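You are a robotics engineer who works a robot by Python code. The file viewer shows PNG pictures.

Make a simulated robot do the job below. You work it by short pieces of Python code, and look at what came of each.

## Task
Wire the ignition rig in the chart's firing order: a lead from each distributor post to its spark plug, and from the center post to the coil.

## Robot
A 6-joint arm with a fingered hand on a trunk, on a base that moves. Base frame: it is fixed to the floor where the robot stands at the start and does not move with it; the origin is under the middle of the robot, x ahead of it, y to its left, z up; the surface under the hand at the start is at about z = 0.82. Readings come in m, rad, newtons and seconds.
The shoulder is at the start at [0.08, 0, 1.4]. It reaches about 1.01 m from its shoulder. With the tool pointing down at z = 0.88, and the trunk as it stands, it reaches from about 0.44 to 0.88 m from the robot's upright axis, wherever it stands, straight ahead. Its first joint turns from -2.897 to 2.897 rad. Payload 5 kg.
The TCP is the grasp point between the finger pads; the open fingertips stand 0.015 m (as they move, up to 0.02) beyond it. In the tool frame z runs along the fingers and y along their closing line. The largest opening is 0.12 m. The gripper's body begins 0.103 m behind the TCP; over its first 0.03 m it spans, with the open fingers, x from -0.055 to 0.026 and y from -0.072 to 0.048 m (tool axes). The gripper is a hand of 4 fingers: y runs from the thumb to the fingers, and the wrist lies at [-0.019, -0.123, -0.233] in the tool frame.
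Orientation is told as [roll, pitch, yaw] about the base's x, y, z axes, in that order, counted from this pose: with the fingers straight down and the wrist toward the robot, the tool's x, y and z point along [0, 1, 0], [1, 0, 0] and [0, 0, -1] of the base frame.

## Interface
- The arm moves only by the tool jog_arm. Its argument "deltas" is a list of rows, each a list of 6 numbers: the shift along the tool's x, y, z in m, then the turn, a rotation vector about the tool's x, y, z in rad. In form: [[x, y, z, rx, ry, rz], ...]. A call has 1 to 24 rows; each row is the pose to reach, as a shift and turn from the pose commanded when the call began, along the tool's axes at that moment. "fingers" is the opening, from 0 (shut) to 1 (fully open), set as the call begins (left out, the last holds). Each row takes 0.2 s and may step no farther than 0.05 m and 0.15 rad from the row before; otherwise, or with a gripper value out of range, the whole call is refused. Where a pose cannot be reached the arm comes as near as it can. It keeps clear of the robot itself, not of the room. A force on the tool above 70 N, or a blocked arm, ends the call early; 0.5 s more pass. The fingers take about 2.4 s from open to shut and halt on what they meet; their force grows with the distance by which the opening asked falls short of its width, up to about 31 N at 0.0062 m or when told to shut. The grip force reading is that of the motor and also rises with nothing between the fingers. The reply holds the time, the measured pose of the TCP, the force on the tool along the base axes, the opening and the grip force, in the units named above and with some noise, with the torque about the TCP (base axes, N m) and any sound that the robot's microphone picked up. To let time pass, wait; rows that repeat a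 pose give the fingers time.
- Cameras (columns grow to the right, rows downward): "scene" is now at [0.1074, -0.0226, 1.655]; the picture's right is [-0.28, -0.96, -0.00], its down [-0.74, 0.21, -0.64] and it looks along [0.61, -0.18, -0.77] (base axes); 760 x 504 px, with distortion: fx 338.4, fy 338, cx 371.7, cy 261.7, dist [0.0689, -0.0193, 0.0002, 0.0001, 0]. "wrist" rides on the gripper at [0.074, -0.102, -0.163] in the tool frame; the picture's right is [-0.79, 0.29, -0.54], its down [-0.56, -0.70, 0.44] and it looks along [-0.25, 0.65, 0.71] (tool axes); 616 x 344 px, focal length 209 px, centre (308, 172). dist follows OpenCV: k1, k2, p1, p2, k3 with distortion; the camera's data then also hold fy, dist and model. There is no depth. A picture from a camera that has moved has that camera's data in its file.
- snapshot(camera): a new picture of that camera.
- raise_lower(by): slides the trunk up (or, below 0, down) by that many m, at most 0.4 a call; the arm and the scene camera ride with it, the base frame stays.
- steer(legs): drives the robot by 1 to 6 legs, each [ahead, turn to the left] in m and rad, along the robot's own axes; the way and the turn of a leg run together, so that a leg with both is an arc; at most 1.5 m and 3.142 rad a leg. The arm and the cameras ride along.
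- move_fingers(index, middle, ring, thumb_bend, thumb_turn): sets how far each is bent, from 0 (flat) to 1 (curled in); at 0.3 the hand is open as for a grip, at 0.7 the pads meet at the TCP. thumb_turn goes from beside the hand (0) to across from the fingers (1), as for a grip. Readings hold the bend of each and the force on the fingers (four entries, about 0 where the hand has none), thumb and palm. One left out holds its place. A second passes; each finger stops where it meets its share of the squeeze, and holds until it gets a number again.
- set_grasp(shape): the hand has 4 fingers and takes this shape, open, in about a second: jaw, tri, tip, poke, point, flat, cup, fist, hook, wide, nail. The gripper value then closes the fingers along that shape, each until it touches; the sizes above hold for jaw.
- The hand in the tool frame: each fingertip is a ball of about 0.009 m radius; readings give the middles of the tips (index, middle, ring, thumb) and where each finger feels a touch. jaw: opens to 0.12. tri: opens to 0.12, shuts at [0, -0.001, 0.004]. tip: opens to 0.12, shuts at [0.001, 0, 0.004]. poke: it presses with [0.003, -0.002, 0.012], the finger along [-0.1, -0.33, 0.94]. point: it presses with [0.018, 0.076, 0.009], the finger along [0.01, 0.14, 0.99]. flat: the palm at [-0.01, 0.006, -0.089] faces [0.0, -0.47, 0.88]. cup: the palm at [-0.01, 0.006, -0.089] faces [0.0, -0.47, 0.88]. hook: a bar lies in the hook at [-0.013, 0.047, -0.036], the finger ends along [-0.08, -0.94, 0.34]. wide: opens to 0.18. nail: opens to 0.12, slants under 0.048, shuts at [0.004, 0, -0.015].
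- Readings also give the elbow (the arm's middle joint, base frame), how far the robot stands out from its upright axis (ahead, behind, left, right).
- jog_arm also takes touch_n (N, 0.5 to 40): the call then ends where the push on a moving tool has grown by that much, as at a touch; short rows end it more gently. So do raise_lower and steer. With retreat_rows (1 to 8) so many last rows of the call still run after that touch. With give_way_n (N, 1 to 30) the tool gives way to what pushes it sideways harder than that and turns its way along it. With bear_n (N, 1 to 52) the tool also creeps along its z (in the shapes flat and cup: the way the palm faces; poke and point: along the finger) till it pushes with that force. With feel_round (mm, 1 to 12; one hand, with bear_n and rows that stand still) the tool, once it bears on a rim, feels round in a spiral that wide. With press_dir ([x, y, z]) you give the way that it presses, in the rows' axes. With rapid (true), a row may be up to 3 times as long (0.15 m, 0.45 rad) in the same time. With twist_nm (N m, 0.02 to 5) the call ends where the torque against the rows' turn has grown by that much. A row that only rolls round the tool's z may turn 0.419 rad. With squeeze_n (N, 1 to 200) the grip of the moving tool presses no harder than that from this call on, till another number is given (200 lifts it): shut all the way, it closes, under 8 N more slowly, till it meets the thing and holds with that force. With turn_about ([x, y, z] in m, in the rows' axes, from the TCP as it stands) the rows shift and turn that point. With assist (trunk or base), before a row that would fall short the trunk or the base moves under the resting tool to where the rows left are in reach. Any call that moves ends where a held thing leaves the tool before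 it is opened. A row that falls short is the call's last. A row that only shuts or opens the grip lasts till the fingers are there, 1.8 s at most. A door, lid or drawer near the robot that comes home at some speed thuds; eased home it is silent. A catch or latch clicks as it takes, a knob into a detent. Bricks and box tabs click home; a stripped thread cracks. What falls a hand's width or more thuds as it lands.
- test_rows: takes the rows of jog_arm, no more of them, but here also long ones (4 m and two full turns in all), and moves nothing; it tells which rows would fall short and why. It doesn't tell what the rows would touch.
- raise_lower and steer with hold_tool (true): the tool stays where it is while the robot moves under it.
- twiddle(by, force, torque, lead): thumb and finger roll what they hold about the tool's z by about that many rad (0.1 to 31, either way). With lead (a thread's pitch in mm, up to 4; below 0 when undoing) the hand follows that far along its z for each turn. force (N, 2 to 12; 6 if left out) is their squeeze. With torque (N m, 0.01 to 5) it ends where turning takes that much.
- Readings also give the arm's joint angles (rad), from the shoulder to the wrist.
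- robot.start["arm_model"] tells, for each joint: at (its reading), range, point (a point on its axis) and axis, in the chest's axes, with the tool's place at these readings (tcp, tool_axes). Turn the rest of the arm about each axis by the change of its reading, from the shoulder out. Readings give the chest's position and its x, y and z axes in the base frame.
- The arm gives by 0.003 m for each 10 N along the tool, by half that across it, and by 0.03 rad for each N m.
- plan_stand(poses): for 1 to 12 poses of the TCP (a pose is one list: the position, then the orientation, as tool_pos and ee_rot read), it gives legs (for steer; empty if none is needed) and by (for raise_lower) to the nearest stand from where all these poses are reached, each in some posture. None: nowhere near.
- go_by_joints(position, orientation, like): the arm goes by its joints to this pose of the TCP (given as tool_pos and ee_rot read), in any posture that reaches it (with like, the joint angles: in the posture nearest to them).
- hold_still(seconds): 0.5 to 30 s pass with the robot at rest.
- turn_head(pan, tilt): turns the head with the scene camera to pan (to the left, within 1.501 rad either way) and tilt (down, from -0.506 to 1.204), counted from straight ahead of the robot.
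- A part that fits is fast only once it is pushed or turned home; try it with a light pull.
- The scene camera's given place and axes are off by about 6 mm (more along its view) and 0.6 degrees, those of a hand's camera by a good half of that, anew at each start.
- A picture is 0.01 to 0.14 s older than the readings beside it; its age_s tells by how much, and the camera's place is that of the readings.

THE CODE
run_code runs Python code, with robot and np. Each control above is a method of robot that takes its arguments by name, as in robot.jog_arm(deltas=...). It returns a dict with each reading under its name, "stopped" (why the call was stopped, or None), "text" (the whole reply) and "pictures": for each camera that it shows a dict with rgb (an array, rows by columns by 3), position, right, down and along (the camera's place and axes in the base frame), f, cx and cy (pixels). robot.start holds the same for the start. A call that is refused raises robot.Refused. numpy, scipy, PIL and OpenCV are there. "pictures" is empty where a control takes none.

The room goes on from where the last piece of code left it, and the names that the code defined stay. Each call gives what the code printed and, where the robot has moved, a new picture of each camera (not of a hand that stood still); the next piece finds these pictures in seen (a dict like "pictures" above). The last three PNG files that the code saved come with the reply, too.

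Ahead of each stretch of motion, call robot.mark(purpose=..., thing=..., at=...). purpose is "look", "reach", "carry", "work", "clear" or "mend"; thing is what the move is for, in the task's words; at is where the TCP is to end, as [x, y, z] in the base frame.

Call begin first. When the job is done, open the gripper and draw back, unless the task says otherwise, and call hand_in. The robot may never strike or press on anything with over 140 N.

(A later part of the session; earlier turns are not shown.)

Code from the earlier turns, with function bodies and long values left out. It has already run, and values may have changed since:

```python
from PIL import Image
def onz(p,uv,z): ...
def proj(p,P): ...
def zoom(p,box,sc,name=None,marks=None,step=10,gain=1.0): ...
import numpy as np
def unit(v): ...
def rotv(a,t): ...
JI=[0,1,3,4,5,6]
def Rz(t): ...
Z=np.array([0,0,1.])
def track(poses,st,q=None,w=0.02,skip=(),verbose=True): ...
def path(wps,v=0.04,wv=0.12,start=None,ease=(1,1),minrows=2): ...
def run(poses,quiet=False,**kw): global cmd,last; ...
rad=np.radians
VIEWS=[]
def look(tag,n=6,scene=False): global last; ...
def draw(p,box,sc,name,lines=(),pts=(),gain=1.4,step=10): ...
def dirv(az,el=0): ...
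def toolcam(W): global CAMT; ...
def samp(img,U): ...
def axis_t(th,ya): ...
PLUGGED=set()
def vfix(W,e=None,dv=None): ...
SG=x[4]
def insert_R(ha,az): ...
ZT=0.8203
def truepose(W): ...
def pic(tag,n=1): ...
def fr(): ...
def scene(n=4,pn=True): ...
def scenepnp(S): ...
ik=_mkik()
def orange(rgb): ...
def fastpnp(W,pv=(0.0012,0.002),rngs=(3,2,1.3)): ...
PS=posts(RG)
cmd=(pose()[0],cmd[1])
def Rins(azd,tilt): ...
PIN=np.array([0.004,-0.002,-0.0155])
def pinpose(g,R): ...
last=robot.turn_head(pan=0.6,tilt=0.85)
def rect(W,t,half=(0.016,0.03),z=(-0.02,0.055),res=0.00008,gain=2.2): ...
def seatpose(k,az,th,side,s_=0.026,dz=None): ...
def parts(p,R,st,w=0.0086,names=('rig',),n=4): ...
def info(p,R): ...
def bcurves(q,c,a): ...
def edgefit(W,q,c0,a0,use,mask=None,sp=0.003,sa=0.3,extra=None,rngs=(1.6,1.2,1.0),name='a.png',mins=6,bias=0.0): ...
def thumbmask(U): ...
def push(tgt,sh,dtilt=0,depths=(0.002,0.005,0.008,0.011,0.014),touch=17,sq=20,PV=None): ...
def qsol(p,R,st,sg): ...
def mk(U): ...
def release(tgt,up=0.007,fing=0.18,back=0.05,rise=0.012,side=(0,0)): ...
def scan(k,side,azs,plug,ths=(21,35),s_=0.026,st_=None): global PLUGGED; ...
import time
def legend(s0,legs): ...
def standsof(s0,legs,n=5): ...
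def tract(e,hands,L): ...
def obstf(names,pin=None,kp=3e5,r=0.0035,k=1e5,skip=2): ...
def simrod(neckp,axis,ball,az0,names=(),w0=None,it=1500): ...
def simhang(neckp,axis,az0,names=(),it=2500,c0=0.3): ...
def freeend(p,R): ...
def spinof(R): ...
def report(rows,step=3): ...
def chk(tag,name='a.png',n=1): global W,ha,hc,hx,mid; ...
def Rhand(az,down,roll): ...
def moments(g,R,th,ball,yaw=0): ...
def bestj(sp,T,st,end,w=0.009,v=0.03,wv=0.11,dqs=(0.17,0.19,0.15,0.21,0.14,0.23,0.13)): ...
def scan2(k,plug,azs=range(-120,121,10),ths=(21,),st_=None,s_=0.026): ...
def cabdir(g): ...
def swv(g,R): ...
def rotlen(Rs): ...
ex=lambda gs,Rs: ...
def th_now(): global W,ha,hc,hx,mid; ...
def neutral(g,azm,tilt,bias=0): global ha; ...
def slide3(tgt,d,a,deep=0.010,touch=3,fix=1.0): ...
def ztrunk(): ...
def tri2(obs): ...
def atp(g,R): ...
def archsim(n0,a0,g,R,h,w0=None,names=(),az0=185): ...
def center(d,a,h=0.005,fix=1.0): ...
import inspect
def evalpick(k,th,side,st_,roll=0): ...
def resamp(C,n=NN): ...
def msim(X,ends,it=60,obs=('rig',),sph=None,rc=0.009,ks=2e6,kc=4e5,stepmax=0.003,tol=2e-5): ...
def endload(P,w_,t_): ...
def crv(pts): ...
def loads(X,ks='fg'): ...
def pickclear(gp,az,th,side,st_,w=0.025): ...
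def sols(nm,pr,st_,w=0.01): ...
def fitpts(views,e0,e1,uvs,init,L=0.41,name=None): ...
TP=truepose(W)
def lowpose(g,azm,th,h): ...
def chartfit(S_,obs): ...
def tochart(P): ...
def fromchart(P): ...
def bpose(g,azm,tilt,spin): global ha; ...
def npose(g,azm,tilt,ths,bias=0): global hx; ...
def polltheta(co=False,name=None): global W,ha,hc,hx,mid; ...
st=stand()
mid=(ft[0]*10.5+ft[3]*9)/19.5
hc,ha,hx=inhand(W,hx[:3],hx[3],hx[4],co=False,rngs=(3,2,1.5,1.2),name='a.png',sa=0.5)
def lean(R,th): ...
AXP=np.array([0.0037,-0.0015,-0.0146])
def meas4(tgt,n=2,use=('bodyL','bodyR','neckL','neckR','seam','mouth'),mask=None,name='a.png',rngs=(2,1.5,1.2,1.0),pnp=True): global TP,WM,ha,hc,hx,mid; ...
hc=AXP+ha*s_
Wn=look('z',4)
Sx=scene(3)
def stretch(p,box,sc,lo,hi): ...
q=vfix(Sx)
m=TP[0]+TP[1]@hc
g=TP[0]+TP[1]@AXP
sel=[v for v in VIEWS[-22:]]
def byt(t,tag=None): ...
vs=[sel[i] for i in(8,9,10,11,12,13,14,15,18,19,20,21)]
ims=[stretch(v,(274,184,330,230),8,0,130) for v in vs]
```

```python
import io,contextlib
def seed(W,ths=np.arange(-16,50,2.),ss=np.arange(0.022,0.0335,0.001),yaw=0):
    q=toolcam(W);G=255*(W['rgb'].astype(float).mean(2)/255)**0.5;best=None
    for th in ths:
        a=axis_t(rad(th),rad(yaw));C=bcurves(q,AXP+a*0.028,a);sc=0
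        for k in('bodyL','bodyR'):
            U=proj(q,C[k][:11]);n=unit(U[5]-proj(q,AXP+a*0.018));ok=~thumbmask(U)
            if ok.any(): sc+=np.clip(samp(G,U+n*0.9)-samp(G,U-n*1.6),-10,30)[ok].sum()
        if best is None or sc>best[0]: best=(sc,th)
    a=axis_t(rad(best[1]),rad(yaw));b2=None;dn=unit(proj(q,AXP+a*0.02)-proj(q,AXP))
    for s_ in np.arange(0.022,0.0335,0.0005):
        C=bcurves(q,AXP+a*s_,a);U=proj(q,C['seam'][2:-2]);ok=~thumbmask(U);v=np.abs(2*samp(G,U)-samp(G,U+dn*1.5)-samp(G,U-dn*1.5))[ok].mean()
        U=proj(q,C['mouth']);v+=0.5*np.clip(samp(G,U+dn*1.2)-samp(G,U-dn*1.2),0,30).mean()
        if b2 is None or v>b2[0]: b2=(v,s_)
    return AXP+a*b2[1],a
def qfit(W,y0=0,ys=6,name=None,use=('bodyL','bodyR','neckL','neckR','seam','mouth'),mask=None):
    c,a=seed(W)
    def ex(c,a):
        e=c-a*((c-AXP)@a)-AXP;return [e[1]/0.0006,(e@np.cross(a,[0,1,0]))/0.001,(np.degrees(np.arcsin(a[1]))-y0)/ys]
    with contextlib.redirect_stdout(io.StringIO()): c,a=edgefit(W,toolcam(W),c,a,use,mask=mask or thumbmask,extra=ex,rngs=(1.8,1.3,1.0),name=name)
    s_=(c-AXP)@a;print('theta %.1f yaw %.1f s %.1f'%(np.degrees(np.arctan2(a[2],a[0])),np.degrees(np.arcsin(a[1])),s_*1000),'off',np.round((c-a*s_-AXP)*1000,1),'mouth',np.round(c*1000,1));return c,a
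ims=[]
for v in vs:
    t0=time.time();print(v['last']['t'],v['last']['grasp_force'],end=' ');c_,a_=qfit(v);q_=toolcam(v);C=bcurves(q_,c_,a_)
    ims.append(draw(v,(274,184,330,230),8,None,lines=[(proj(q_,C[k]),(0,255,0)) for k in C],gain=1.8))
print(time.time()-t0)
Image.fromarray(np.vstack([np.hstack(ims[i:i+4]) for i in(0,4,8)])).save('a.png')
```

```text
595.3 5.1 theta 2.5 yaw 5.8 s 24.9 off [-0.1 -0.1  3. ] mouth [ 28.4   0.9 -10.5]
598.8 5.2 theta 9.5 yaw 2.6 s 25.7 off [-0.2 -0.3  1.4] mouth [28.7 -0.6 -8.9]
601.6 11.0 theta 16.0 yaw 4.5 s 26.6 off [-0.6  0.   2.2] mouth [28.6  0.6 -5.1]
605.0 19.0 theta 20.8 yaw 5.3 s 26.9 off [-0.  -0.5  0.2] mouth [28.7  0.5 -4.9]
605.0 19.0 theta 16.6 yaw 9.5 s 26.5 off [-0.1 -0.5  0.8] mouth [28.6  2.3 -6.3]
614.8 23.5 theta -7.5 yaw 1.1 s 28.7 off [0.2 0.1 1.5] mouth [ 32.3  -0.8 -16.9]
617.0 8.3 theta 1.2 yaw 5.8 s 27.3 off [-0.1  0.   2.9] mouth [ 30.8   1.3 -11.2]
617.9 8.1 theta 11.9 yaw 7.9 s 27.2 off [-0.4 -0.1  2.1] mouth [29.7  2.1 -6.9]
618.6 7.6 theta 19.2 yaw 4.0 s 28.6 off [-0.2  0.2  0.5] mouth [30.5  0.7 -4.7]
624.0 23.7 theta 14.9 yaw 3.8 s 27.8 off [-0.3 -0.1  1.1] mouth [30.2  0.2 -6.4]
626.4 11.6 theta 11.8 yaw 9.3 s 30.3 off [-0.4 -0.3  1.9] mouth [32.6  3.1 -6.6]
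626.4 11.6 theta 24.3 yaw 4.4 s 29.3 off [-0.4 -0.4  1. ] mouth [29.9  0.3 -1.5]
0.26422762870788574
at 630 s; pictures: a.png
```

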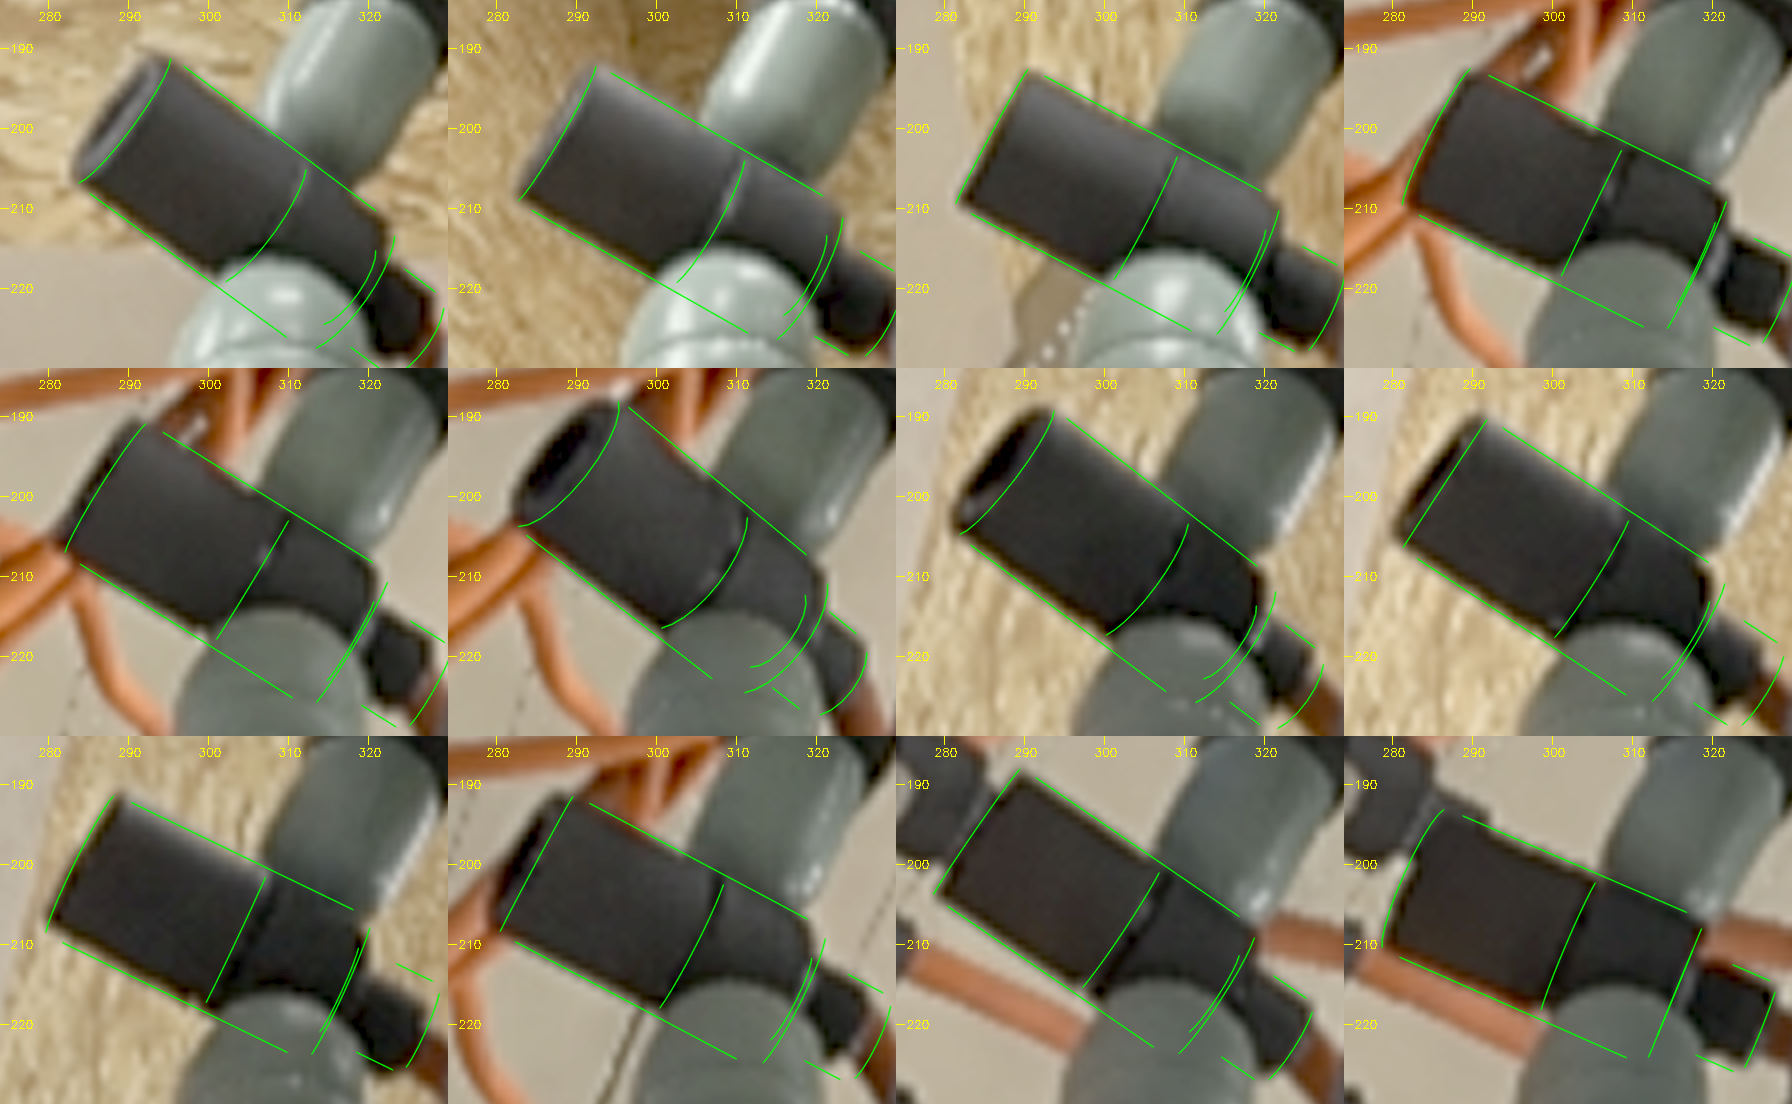

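```python
bcurves0=bcurves if 'bcurves0' not in globals() else bcurves0
def bcurves(q,c,a):
    out=bcurves0(q,c,a);v=q['position']-c
    if v@a>0: out['mouth']=(2*c-out['mouth'])[::-1]
    return out
def qfit(W,y0=0,ys=8,name=None,use=('bodyL','bodyR','neckL','neckR','seam','mouth'),mask=None,init=None,pr=True):
    c,a=init or seed(W)
    def ex(c,a):
        e=c-a*((c-AXP)@a)-AXP;return [e[1]/0.0006,(e@np.cross(a,[0,1,0]))/0.001,(np.degrees(np.arcsin(a[1]))-y0)/ys]
    with contextlib.redirect_stdout(io.StringIO()): c,a=edgefit(W,toolcam(W),c,a,use,mask=mask or thumbmask,extra=ex,rngs=(1.8,1.3,1.0),name=name)
    s_=(c-AXP)@a
    if pr: print('theta %.1f yaw %.1f s %.1f'%(np.degrees(np.arctan2(a[2],a[0])),np.degrees(np.arcsin(a[1])),s_*1000),'off',np.round((c-a*s_-AXP)*1000,1),'mouth',np.round(c*1000,1))
    return c,a
ims=[]
for v in vs:
    print(v['last']['t'],v['last']['grasp_force'],end=' ');c_,a_=qfit(v);q_=toolcam(v);C=bcurves(q_,c_,a_)
    ims.append(draw(v,(274,184,330,230),8,None,lines=[(proj(q_,C[k]),(0,255,0)) for k in C],gain=1.8))
Image.fromarray(np.vstack([np.hstack(ims[i:i+4]) for i in(0,4,8)])).save('a.png');print(SG)
```

```text
595.3 5.1 theta -2.3 yaw 2.7 s 25.4 off [0.1 0.2 3.4] mouth [ 29.2  -0.1 -12.2]
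598.8 5.2 theta 25.7 yaw 3.0 s 23.5 off [ 0.2  0.7 -0.4] mouth [25.   0.4 -4.9]
601.6 11.0 theta 16.0 yaw 4.5 s 26.7 off [-0.6  0.   2.2] mouth [28.6  0.6 -5.1]
605.0 19.0 theta 12.6 yaw 0.3 s 27.2 off [-0.3  0.4  1.5] mouth [29.9 -1.  -7.2]
605.0 19.0 theta 6.2 yaw 3.0 s 28.1 off [-0.2 -0.   1.5] mouth [ 31.4  -0.1 -10. ]
614.8 23.5 theta -7.4 yaw 1.2 s 28.5 off [0.2 0.1 1.6] mouth [ 32.2  -0.8 -16.7]
617.0 8.3 theta -5.8 yaw 0.5 s 27.6 off [0.5 1.4 4.6] mouth [ 31.6   0.2 -12.8]
617.9 8.1 theta 3.9 yaw -1.0 s 28.7 off [-0.   0.2  0.6] mouth [ 32.3  -1.9 -12.1]
618.6 7.6 theta 19.4 yaw 4.0 s 28.6 off [-0.2  0.1  0.4] mouth [30.5  0.6 -4.7]
624.0 23.7 theta 3.1 yaw -3.6 s 29.4 off [-0.1  0.7  2.3] mouth [ 32.9  -2.6 -10.7]
626.4 11.6 theta 4.9 yaw 4.9 s 29.7 off [-0.3  0.7  3.3] mouth [32.9  1.7 -8.7]
626.4 11.6 theta 24.4 yaw 4.5 s 29.3 off [-0.4 -0.5  1. ] mouth [29.8  0.3 -1.5]
0.019387803031588352
at 630 s; pictures: a.png
```

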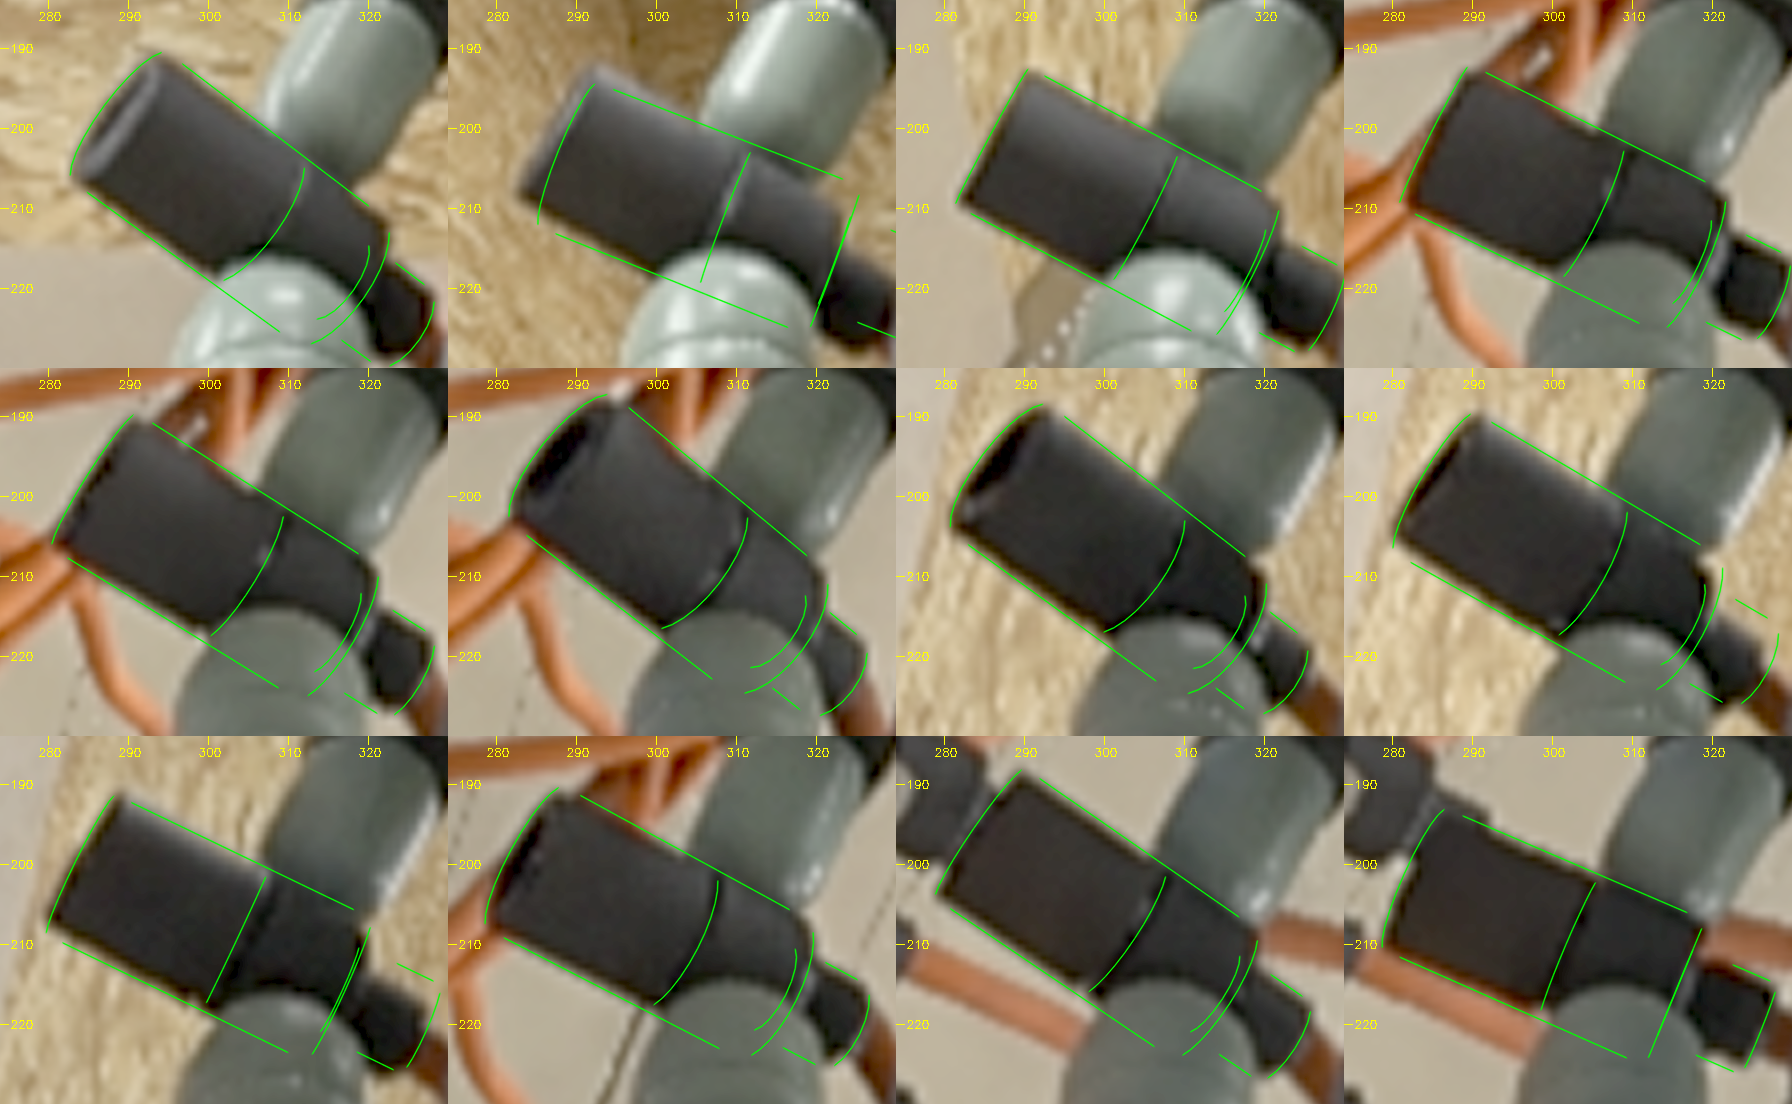

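```python
for th in(25,32,40):
    for az in(-55,-65,-75):
        pr=seatpose('P2',az,th,-1,s_=0.029,dz=0.005);print(th,az,parts(*pr,st,names=('rig','cab_d','cab_e','cab_a','cab_c'),n=4),[np.round(u[0][JI],2).tolist() for u in ik(*pr,st,False) if u[0][5]<0])
t0=time.time();W_=dict(Wn);W_['dv']=WM['dv'].copy();print(fastpnp(W_,rngs=(1.5,)),time.time()-t0,np.round(W_['dv']*1000,1),np.round(WM['dv']*1000,1))
for v in vs[8:]: qfit(v,y0=1,ys=1.5)
def cablex(W):
    o=orange(W['rgb'])[300:344,270:520];ys,xs=np.nonzero(o[-12:]);return float(np.median(xs)+270) if len(xs)>20 else None
print([cablex(v) for v in vs]);Image.fromarray(Wn['rgb']).save('a.png')
```

```text
25 -55 [('cab_d:curl', 12), ('cab_d:palm', 15), ('cab_d:itip', 17), ('cab_c:palm', 18)] [[-1.28, 0.18, 1.43, -1.12, -0.97, -0.02]]
25 -65 [('cab_d:curl', 8), ('cab_c:palm', 10), ('cab_d:palm', 11), ('cab_d:index', 15)] [[-1.31, 0.27, 1.3, -1.19, -1.15, 0.11]]
25 -75 [('cab_d:curl', 4), ('cab_c:palm', 5), ('cab_d:palm', 6), ('cab_d:index', 12)] [[-1.33, 0.38, 1.14, -1.23, -1.31, 0.24]]
32 -55 [('cab_d:curl', 6), ('cab_c:palm', 10), ('cab_d:palm', 11), ('cab_d:itip', 17)] [[-1.24, 0.17, 1.5, -0.95, -0.98, -0.1]]
32 -65 [('cab_d:curl', 3), ('cab_c:palm', 4), ('cab_d:palm', 8), ('cab_d:index', 15)] [[-1.28, 0.26, 1.38, -1.05, -1.14, 0.06]]
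32 -75 [('cab_d:curl', -1), ('cab_c:palm', -1), ('cab_d:palm', 3), ('cab_d:index', 11)] [[-1.3, 0.35, 1.24, -1.11, -1.29, 0.2]]
40 -55 [('cab_d:curl', 0), ('cab_c:palm', 2), ('cab_d:palm', 3), ('cab_c:curl', 13)] [[-1.2, 0.18, 1.56, -0.76, -1.01, -0.19]]
40 -65 [('cab_d:curl', -3), ('cab_c:palm', -3), ('cab_d:palm', -1), ('cab_c:curl', 10)] [[-1.24, 0.25, 1.47, -0.88, -1.15, -0.0]]
40 -75 [('cab_d:curl', -7), ('cab_c:palm', -7), ('cab_d:palm', -4), ('cab_e:palm', 5)] [[-1.26, 0.33, 1.35, -0.96, -1.28, 0.16]]
(62, 0.21424774692129764) 0.2454836368560791 [-0.6 -0.4  0.9  0.3  1.6  0.1] [-0.5 -0.5  0.8 -0.1  1.4 -0.2]
theta 19.2 yaw 3.7 s 28.6 off [-0.2  0.2  0.5] mouth [30.5  0.6 -4.7]
theta 3.5 yaw -3.3 s 29.5 off [-0.1  0.5  2.1] mouth [ 33.   -2.6 -10.7]
theta 4.6 yaw 4.7 s 29.7 off [-0.4  0.9  3.6] mouth [32.8  1.8 -8.6]
theta 24.1 yaw 4.2 s 29.3 off [-0.5 -0.3  1.2] mouth [29.9  0.3 -1.5]
[402.0, 411.0, 377.0, 348.0, 328.0, 308.0, 312.0, 399.0, 423.0, 335.0, 350.5, None]
at 630 s; pictures: a.png
```

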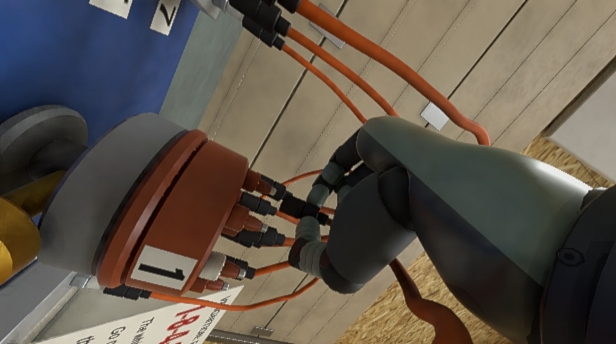

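```python
def qfit(W,y0=1,ys=2,name=None,use=('bodyL','bodyR','neckL','neckR','seam','mouth'),mask=None,init=None,pr=True):
    c,a=init or seed(W,yaw=y0)
    def ex(c,a):
        e=c-a*((c-AXP)@a)-AXP;return [e[1]/0.0012]*4+[(e@np.cross(a,[0,1,0]))/0.002]*4+[(np.degrees(np.arcsin(a[1]))-y0)/ys/4]*16
    with contextlib.redirect_stdout(io.StringIO()): c,a=edgefit(W,toolcam(W),c,a,use,mask=mask or thumbmask,extra=ex,rngs=(1.8,1.3,1.0),name=name)
    s_=(c-AXP)@a
    if pr: print('theta %.1f yaw %.1f s %.1f'%(np.degrees(np.arctan2(a[2],a[0])),np.degrees(np.arcsin(a[1])),s_*1000),'off',np.round((c-a*s_-AXP)*1000,1),'mouth',np.round(c*1000,1))
    return c,a
for v in vs[2:]: qfit(v,y0=1,ys=0.7)
def cablex(W):
    o=orange(W['rgb'])[300:344,290:480];ys,xs=np.nonzero(o[-10:]);return float(np.median(xs)+290) if len(xs)>25 else None
def Rtilt(a,azf,tilt,bias):
    "hand orientation: fingers toward azf, boot (tool axis a) tilted by tilt with its neck toward the thumb side, plus bias degrees backward"
    R=insert_R(a,rad(azf));sd=-np.sign(a[0]);ln=dirv(rad(azf+sd*(90+bias)));return rotv(np.cross(Z,ln),rad(tilt))@R
for th in(25,33):
    a_=axis_t(rad(th),0);c_=AXP+a_*0.0295;o=[]
    for z,f in((0.01,0),(0.004,0),(-0.0005,0.35),(-0.005,0.77),(-0.01,1)):
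        R=Rtilt(a_,-60,18*(1-f),0);o.append((PS['P2']+[0,0,z]-R@c_,R))
    ha=a_;print(info(*o[0]));track(o,st,w=0.009,q=qsol(*o[0],st,-1))
```

```text
theta 14.5 yaw 3.1 s 26.8 off [-0.6  0.1  2.1] mouth [29.1  0.1 -5.8]
theta 13.0 yaw 0.7 s 27.3 off [-0.3  0.1  1.1] mouth [30.  -1.1 -7.3]
theta 5.3 yaw 2.1 s 28.0 off [-0.2  0.2  1.8] mouth [ 31.4  -0.2 -10.2]
theta -7.5 yaw 1.2 s 28.6 off [0.2 0.1 1.5] mouth [ 32.2  -0.8 -16.8]
theta -5.1 yaw 1.1 s 28.1 off [0.3 0.5 3.3] mouth [ 31.9  -0.4 -13.8]
theta 8.8 yaw 1.1 s 27.8 off [-0.   0.3  0.2] mouth [ 31.1  -0.7 -10.2]
theta 8.9 yaw 0.8 s 28.6 off [-0.3  0.2  1.7] mouth [31.7 -0.9 -8.5]
theta 8.0 yaw -0.2 s 29.3 off [-0.1 -0.3  0.9] mouth [32.6 -1.9 -9.6]
theta 3.8 yaw 3.9 s 29.6 off [-0.3  1.1  3.9] mouth [32.8  1.7 -8.7]
theta 21.2 yaw 2.2 s 29.6 off [-0.6  0.1  1.6] mouth [30.6 -0.3 -2.3]
boot azm 30 tilt 18 | fingers az -52 down 24
rows 5 joint margin 0.43 (2, 1) max dq 0.18 end q [-1.29  0.22  0.    1.32 -1.18 -1.04  0.09] 
 clear [(0.011, 'cab_d', 'curl', 2), (0.0138, 'rig', 'itip', 4), (0.024, 'cab_c', 'palm', 3), (0.0256, 'cab_a', 'curl', 0), (0.0283, 'cab_e', 'curl', 0), (0.0537, 'cab_b', 'itip', 2)]
boot azm 30 tilt 18 | fingers az -49 down 31
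rows 5 joint margin 0.40 (2, 1) max dq 0.18 end q [-1.26  0.21  0.    1.41 -1.   -1.04  0.01] 
 clear [(0.0052, 'cab_d', 'curl', 2), (0.0139, 'rig', 'itip', 4), (0.0162, 'cab_c', 'palm', 3), (0.0187, 'cab_a', 'curl', 0), (0.0219, 'cab_e', 'curl', 0), (0.0538, 'cab_b', 'itip', 2)]
at 630 s; pictures: none, as the robot has not moved
```

```python
def servo(tgt,azf,tilt=18,cx0=362,nmax=7,h=0.0045,y0=1,ys=0.7,mask=None,go=True,dv=None,rmax=2.0):
    global hc,ha,hx,TP,WM,mid
    hist=[];dv=WM['dv'].copy() if dv is None else dv;mid=AXP.copy();shots=[]
    for it in range(nmax):
        W=pic('sv',1) if it else look('sv',1);W['dv']=dv.copy()
        if it: fastpnp(W,rngs=(2,1.3) if it==1 else (1.5,));dv=W['dv']
        TP=truepose(W);WM=W;hc,ha=qfit(W,y0,ys,mask=mask,pr=False);th=np.degrees(np.arctan2(ha[2],abs(ha[0])));s_=(hc-AXP)@ha;hx=np.r_[hc-ha*0.02,rad(th),np.arcsin(ha[1])]
        d=TP[0]+TP[1]@hc-PS[tgt];cx=cablex(W);t=last['t'];rate=(th-hist[-1][1])/max(t-hist[-1][0],0.3) if it>1 else 9;hist.append((t,th));shots.append((W,hc,ha))
        print('t %.1f th %.1f yaw %.1f s %.1f'%(t,th,np.degrees(hx[4]),s_*1000),'d',np.round(d*1000,1),'cx',cx,'rate %.1f'%rate,'gf',last['grasp_force'])
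        if not -15<th<48 or s_>0.0325: print('abort');break
        if it>1 and abs(rate)<rmax and np.linalg.norm(d[:2])<0.003:
            if go:
                a2=rotv(np.array([0,-1.,0]),rad(rate*0.8))@ha;c2=hc+(a2-ha)*s_;hc,ha=c2,a2
                r=slide3(tgt,TP[0]+TP[1]@hc-PS[tgt],TP[1]@ha);print('slid',r['stopped'])
            break
        bias=np.clip(-0.25*((cx if cx else (450 if it<2 or rate>0 else 290))-cx0),-16,16);R=Rtilt(ha,azf,tilt,bias)
        m=PS[tgt]+[0,0,h if it else 0.009]-(TP[0]+TP[1]@hc-cmd[0]-cmd[1]@hc)
        run(path([(m-R@hc,R)],v=0.012,wv=0.13,ease=(0,1) if it else (1,1)),quiet=True)
    ims=[draw(v,(274,184,330,230),6,None,lines=[(proj(toolcam(v),C_),(0,255,0)) for C_ in bcurves(toolcam(v),c_,a_).values()],gain=1.8) for v,c_,a_ in shots]
    ims+=[ims[0]*0]*(-len(ims)%4);Image.fromarray(np.vstack([np.hstack(ims[i:i+4]) for i in range(0,len(ims),4)])).save('b.png')
robot.mark(purpose="carry",thing="boot of plug 4's lead, onto its distributor post",at=list(map(float,PS['P2']+[0,0,0.03])))
servo('P2',-62);fr()
W=look('a',2);fastpnp(W);TP=truepose(W);Image.fromarray(rect(W,PS['P2'],z=(-0.03,0.05))).save('c.png');hc,ha=qfit(W,ys=3,name='a.png');print(np.round((TP[0]+TP[1]@hc-PS['P2'])*1000,1),np.round(TP[1]@ha,2))
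```

```text
t 626.4 th 22.6 yaw 1.9 s 29.5 d [ 7.2 -9.8 13.9] cx None rate 9.0 gf 11.6
t 632.1 th 41.1 yaw 0.8 s 29.4 d [ 2.4 -8.3  9.5] cx 355.0 rate 9.0 gf 11.0
t 634.0 th 38.6 yaw -0.2 s 29.8 d [0.5 1.7 3.9] cx 360.0 rate -1.3 gf 12.0
t 636.1 stop stopped in row 6: the force on the tool changed by as much as was asked; the commanded pose now lies on the row's line, as far along as the tool got pos [0.6171 0.2985 0.9978] err [0. 0. 0.] [0. 0. 0.] F [-1.3, 0.4, -0.4] w 0.0099 gf 15.7
   {'touch': [[0.0053, 0.007, -0.0141], None, None, [0.003, -0.0101, -0.0171]], "joints allow a turn about the tool's z of": [1.222, -2.094], 'stopped in row 6': "the force on the tool changed by as much as was asked; the commanded pose now lies on the row's line, as far along as the tool got"}
slid stopped in row 6: the force on the tool changed by as much as was asked; the commanded pose now lies on the row's line, as far along as the tool got
  fingers [15.4, 0.0, 0.1, 0.1, 15.8, 0.0] [0.0051, 0.0135, -0.015] [0.0033, -0.0169, -0.0168] [[0.0053, 0.007, -0.0141], None, None, [0.003, -0.0101, -0.0171]]
theta 41.3 yaw -0.7 s 29.5 off [-0.2  0.3  0.3] mouth [25.7 -1.6  5.1]
[ 0.6 -0.1 -8.1] [ 0.02 -0.06 -1.  ]
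at 636 s; pictures: scene, wrist, b.png, c.png, a.png
```

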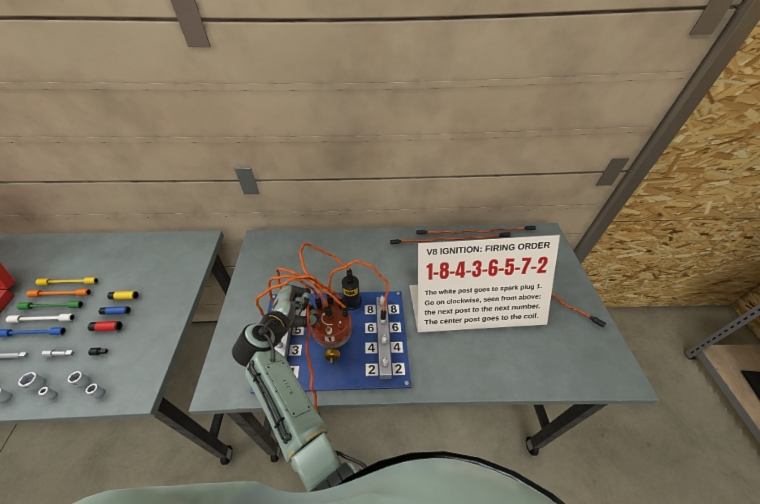

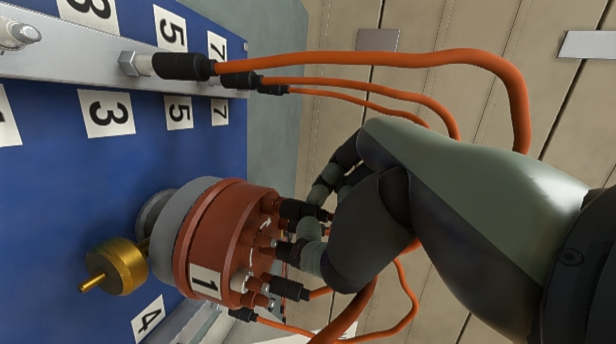

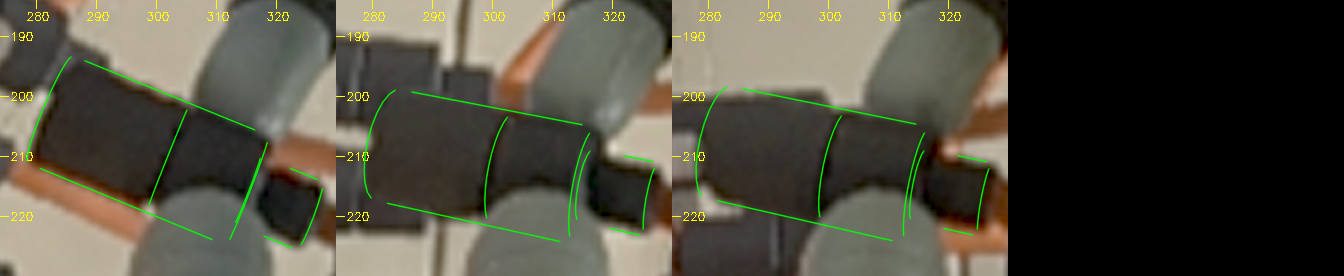

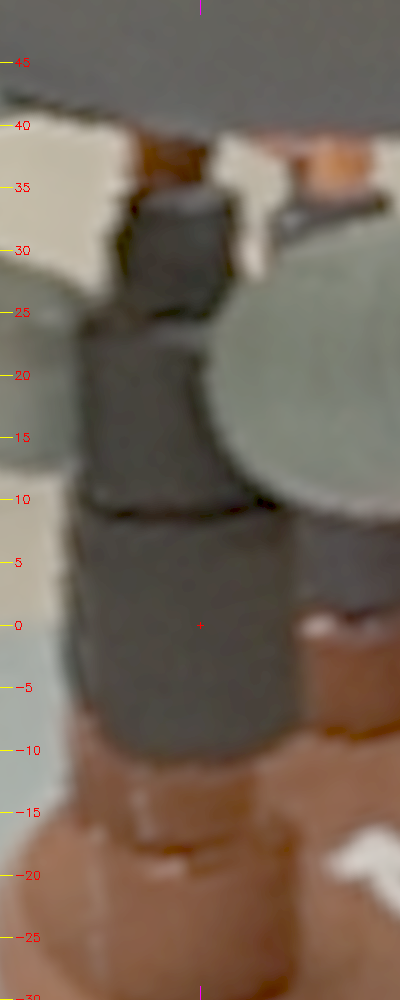

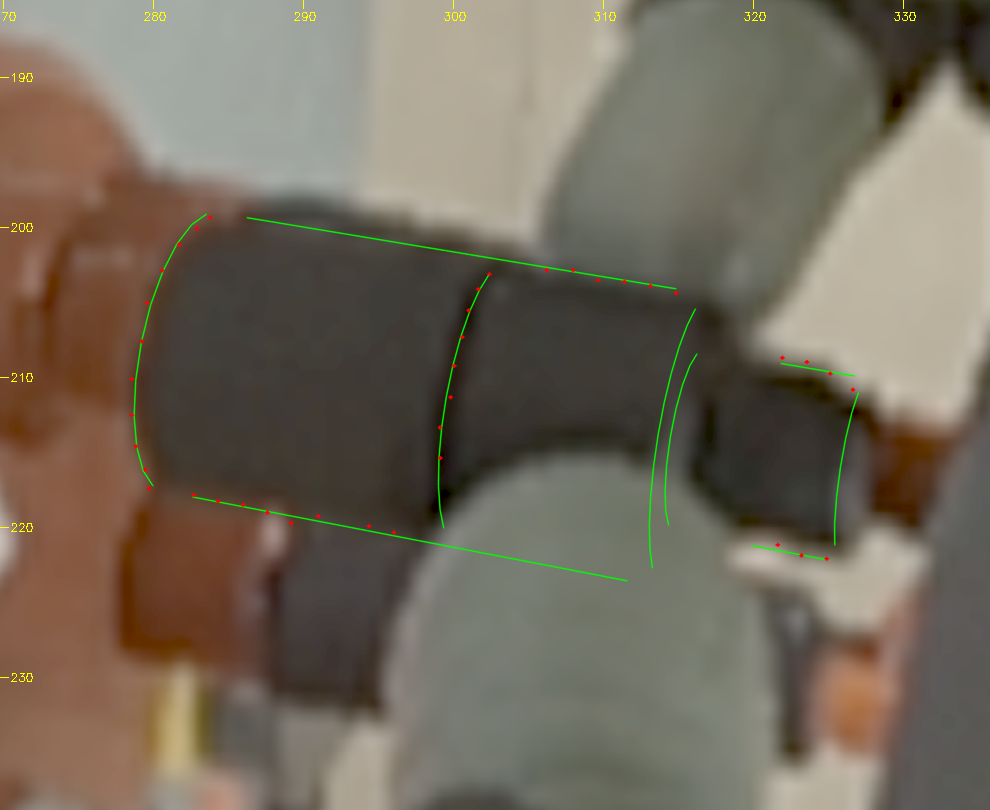

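```python
mid=AXP.copy()
r=push('P2',(0.0003,-0.001,0),0,depths=(.003,.006,.009,.012,.014),touch=17,sq=24)
W=look('a',2);fastpnp(W);TP=truepose(W);Image.fromarray(rect(W,PS['P2'],z=(-0.03,0.05))).save('c.png')
```

```text
t 637.8 stop None pos [0.6185 0.2993 0.9893] err [1.1 1.8 5.5] [ 0.006 -0.004 -0.002] F [0.8, 0.8, 9.8] w 0.0094 gf 24.4
   {'touch': [[0.0062, 0.007, -0.014], None, None, [0.0019, -0.0088, -0.0153]], "joints allow a turn about the tool's z of": [1.222, -2.094], 'heard': 'snap'}
  fingers [23.9, 0.0, 0.0, 0.0, 22.6, 0.0] [0.0062, 0.0135, -0.0148] [0.0014, -0.0162, -0.0176] [[0.0062, 0.007, -0.014], None, None, [0.0019, -0.0088, -0.0153]]
HEARD ['heard: snap']
at 638 s; pictures: scene, wrist, c.png
```

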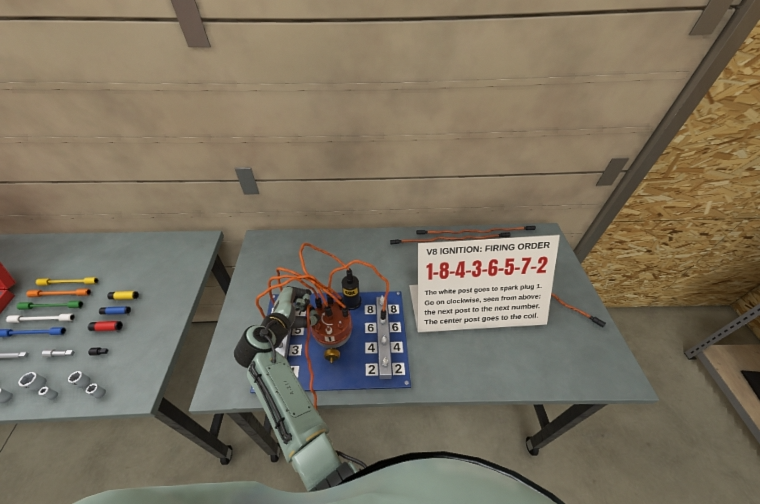

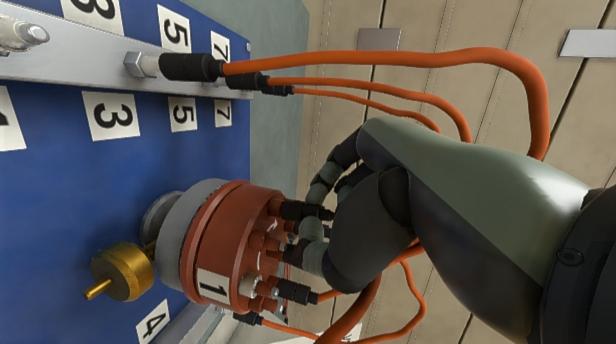

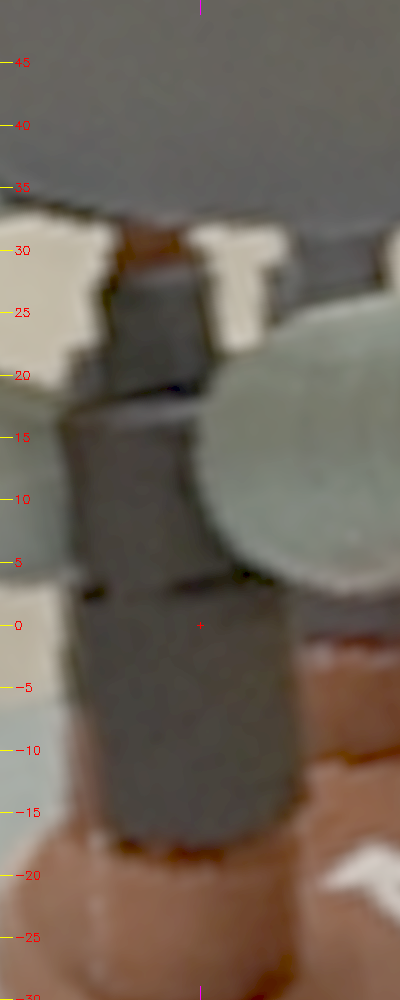

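```python
p0,Rk=cmd;pu=p0+[0,0,0.007];f=unit(Rk[:,2]*[1,1,0]);print(np.degrees(np.arctan2(f[1],f[0])))
PLUGGED.add('P2')
def turned(p,R,dv,yaw=0,pit=0):
    g=p+R@PIN;f=unit(R[:,2]*[1,1,0]);R2=Rz(rad(yaw))@rotv(np.cross(Z,f),rad(pit))@R;return pinpose(g+np.array(dv),R2)
wp=[turned(pu,Rk,-f*0.012+[-0.001,0,0.002],1,-2),turned(pu,Rk,-f*0.032+[-0.008,0,0.006],6,-8),turned(pu,Rk,-f*0.05+[-0.035,0,0.01],14,-14)]
for w_ in [(pu,Rk)]+wp: print(parts(*w_,st,0.021,names=('rig','cab_d','cab_c','cab_e'),n=5))
```

```text
-60.74773409164296
[('rig:itip', 0), ('rig:ttip', 2), ('rig:curl', 6), ('cab_d:curl', 6), ('rig:index', 7)]
[('rig:itip', 5), ('rig:ttip', 8), ('rig:index', 11), ('rig:thumb', 13), ('rig:curl', 13)]
[('cab_d:palm', 4), ('cab_d:index', 10), ('cab_d:curl', 22), ('rig:itip', 24), ('rig:ttip', 27)]
[('cab_d:index', 8), ('cab_d:curl', 25), ('cab_d:palm', 30), ('cab_d:itip', 52), ('rig:ttip', 54)]
at 638 s; pictures: none, as the robot has not moved
```

```python
wp=[turned(pu,Rk,-f*0.012+[-0.001,0,0.002],2,-2),turned(pu,Rk,-f*0.03+[-0.012,0,0.006],9,-8),turned(pu,Rk,-f*0.045+[-0.05,0.005,0.006],18,-15)]
rows=path(wp,v=0.02,wv=0.08,start=(pu,Rk));k=track(rows,st,w=0.017)
robot.mark(purpose="clear",thing="boot on the distributor post for plug 4",at=list(map(float,rows[-1][0])))
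run([(pu,Rk)]*3,fingers=0.14,quiet=True);print(last['gripper_width'],last['grasp_force']);r=run(rows)
W=pic('doneP2',3);fastpnp(W);Image.fromarray(rect(W,PS['P2'],z=(-0.035,0.05))).save('a.png')
for az in(-25,-15,-5,5):
    R_=Rins(az,22);sols('pick az %d'%az,pinpose((0.393,0.30,0.765),R_),st,0.025);print('    ',parts(*pinpose((0.393,0.30,0.765),R_),st,0.025,names=('table',)))
for az in(-55,-45,-30,-10): sols('S4 %d'%az,seatpose('S4',az,24,-1),st);print('    ',parts(*seatpose('S4',az,24,-1),st))
```

```text
rows 8 joint margin 0.28 (7, 1) max dq 0.04 end q [-1.42  0.01  0.    1.57 -1.16 -0.89 -0.03] 
 clear [(0.0001, 'rig', 'itip', 0), (0.0084, 'cab_d', 'palm', 3), (0.0202, 'cab_c', 'palm', 0), (0.0298, 'cab_a', 'curl', 0), (0.0323, 'cab_e', 'palm', 0), (0.0615, 'cab_b', 'itip', 0)]
0.0183 0.3
t 641.0 stop None pos [0.5504 0.3418 1.0032] err [ 0.9 -2.5  2.4] [ 0.003 -0.003  0.001] F [0.0, 0.8, -0.3] w 0.0167 gf 0.1
   {"joints allow a turn about the tool's z of": [1.571, -2.618]}
pick az -25 [([-1.5, -0.12, 0.88, -2.15, -0.72, 1.16], 0.15), ([-1.5, -0.12, 0.88, 0.99, 0.72, -1.98], 0.15)] [(0.043, 'board', 'curl'), (0.0871, 'rig', 'index'), (0.225, 'cab_d', 'curl')]
     [('table:index', 5), ('table:curl', 6), ('table:itip', 8), ('table:ttip', 19)]
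pick az -15 [([-1.31, -0.17, 0.92, -2.66, -0.56, 1.47], 0.1), ([-1.31, -0.17, 0.92, 0.48, 0.56, -1.67], 0.1)] [(0.0492, 'board', 'curl'), (0.0961, 'rig', 'index'), (0.2299, 'cab_d', 'curl')]
     [('table:index', 9), ('table:itip', 10), ('table:curl', 12), ('table:ttip', 16)]
pick az -5 [([-1.08, -0.19, 0.93, 2.87, -0.53, 2.0], -0.0), ([-1.08, -0.19, 0.93, -0.28, 0.53, -1.14], 0.08)] [(0.0551, 'board', 'curl'), (0.1025, 'rig', 'index'), (0.2351, 'cab_d', 'curl')]
     [('table:itip', 13), ('table:index', 13), ('table:ttip', 13), ('table:thumb', 15)]
pick az 5 [([-0.85, -0.17, 0.92, 2.24, -0.69, 2.4], 0.1), ([-0.85, -0.17, 0.92, -0.91, 0.69, -0.74], 0.1)] [(0.0533, 'board', 'thumb'), (0.1086, 'rig', 'index'), (0.2404, 'cab_d', 'curl')]
     [('table:ttip', 11), ('table:thumb', 11), ('table:itip', 15), ('table:index', 17)]
S4 -55 [([-0.84, -0.07, 1.4, -1.3, -0.47, 0.13], 0.2), ([-0.84, -0.07, 1.4, 1.84, 0.47, -3.01], -0.01)] [(0.0048, 'rig', 'ttip'), (0.0434, 'cab_b', 'index'), (0.0545, 'cab_e', 'palm')]
     [('rig:ttip', 4), ('rig:itip', 5), ('rig:index', 10), ('rig:thumb', 11)]
S4 -45 [([-0.73, -0.11, 1.45, -1.07, -0.21, -0.19], 0.16), ([-0.73, -0.11, 1.45, 2.07, 0.21, 2.96], 0.05)] [(0.0048, 'rig', 'ttip'), (0.0492, 'cab_b', 'index'), (0.0613, 'cab_e', 'palm')]
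     [('rig:ttip', 4), ('rig:itip', 5), ('rig:index', 10), ('rig:thumb', 11)]
S4 -30 [([-0.54, -0.13, 1.46, 1.17, -0.27, -2.55], 0.14), ([-0.54, -0.13, 1.46, -1.97, 0.27, 0.59], 0.14)] [(0.0048, 'rig', 'ttip'), (0.0555, 'cab_b', 'itip'), (0.0741, 'cab_e', 'palm')]
     [('rig:ttip', 4), ('rig:itip', 5), ('rig:index', 10), ('rig:thumb', 11)]
S4 -10 [([-0.32, -0.05, 1.38, 1.34, -0.8, -2.89], 0.11), ([-0.32, -0.05, 1.38, -1.8, 0.8, 0.25], 0.22)] [(0.0048, 'rig', 'ttip'), (0.0602, 'cab_b', 'itip'), (0.079, 'board', 'cam')]
     [('rig:ttip', 4), ('rig:itip', 5), ('rig:index', 10), ('rig:thumb', 11)]
at 641 s; pictures: scene, wrist, a.png
```

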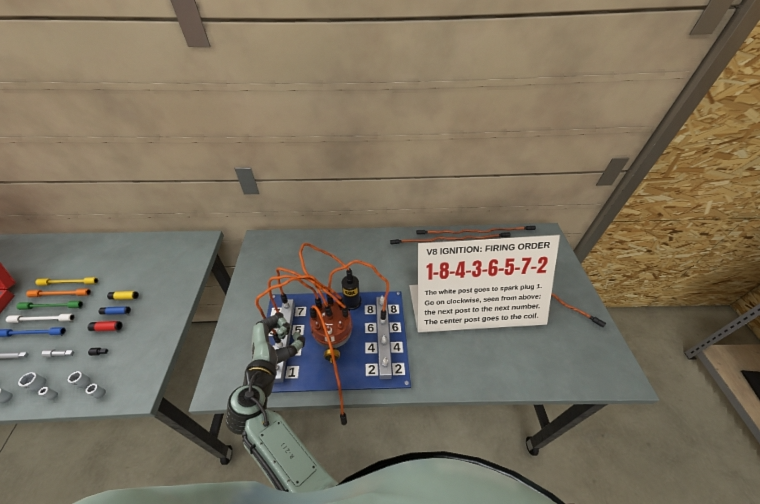

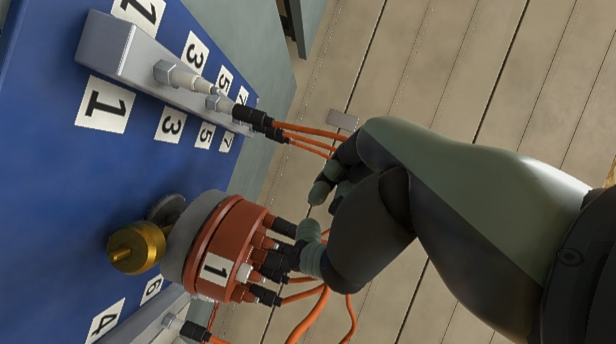

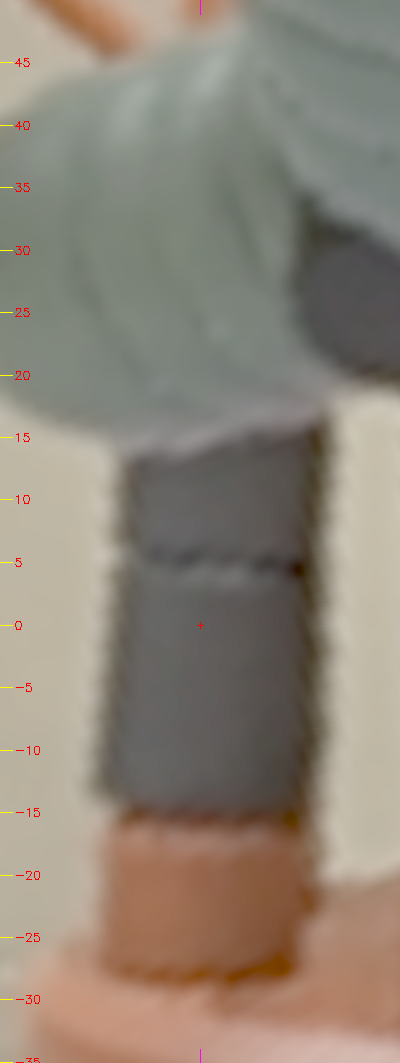

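```python
Sg=scene(3);print(scenepnp(Sg));q=vfix(Sg)
zoom(Sg,(290,290,390,440),7,'a.png',gain=1.3)
for z in(0.72,0.74,0.76,0.78): print(z,np.round(onz(q,np.array([344.,424]),z),3))
print('edge',proj(q,[0.41,0.23,ZT]))
```

```text
(314, 0.13956882462404668)
0.72 [0.388 0.23  0.72 ]
0.74 [0.382 0.229 0.74 ]
0.76 [0.377 0.227 0.76 ]
0.78 [0.371 0.226 0.78 ]
edge [341.9422 404.69  ]
at 641 s; pictures: a.png
```

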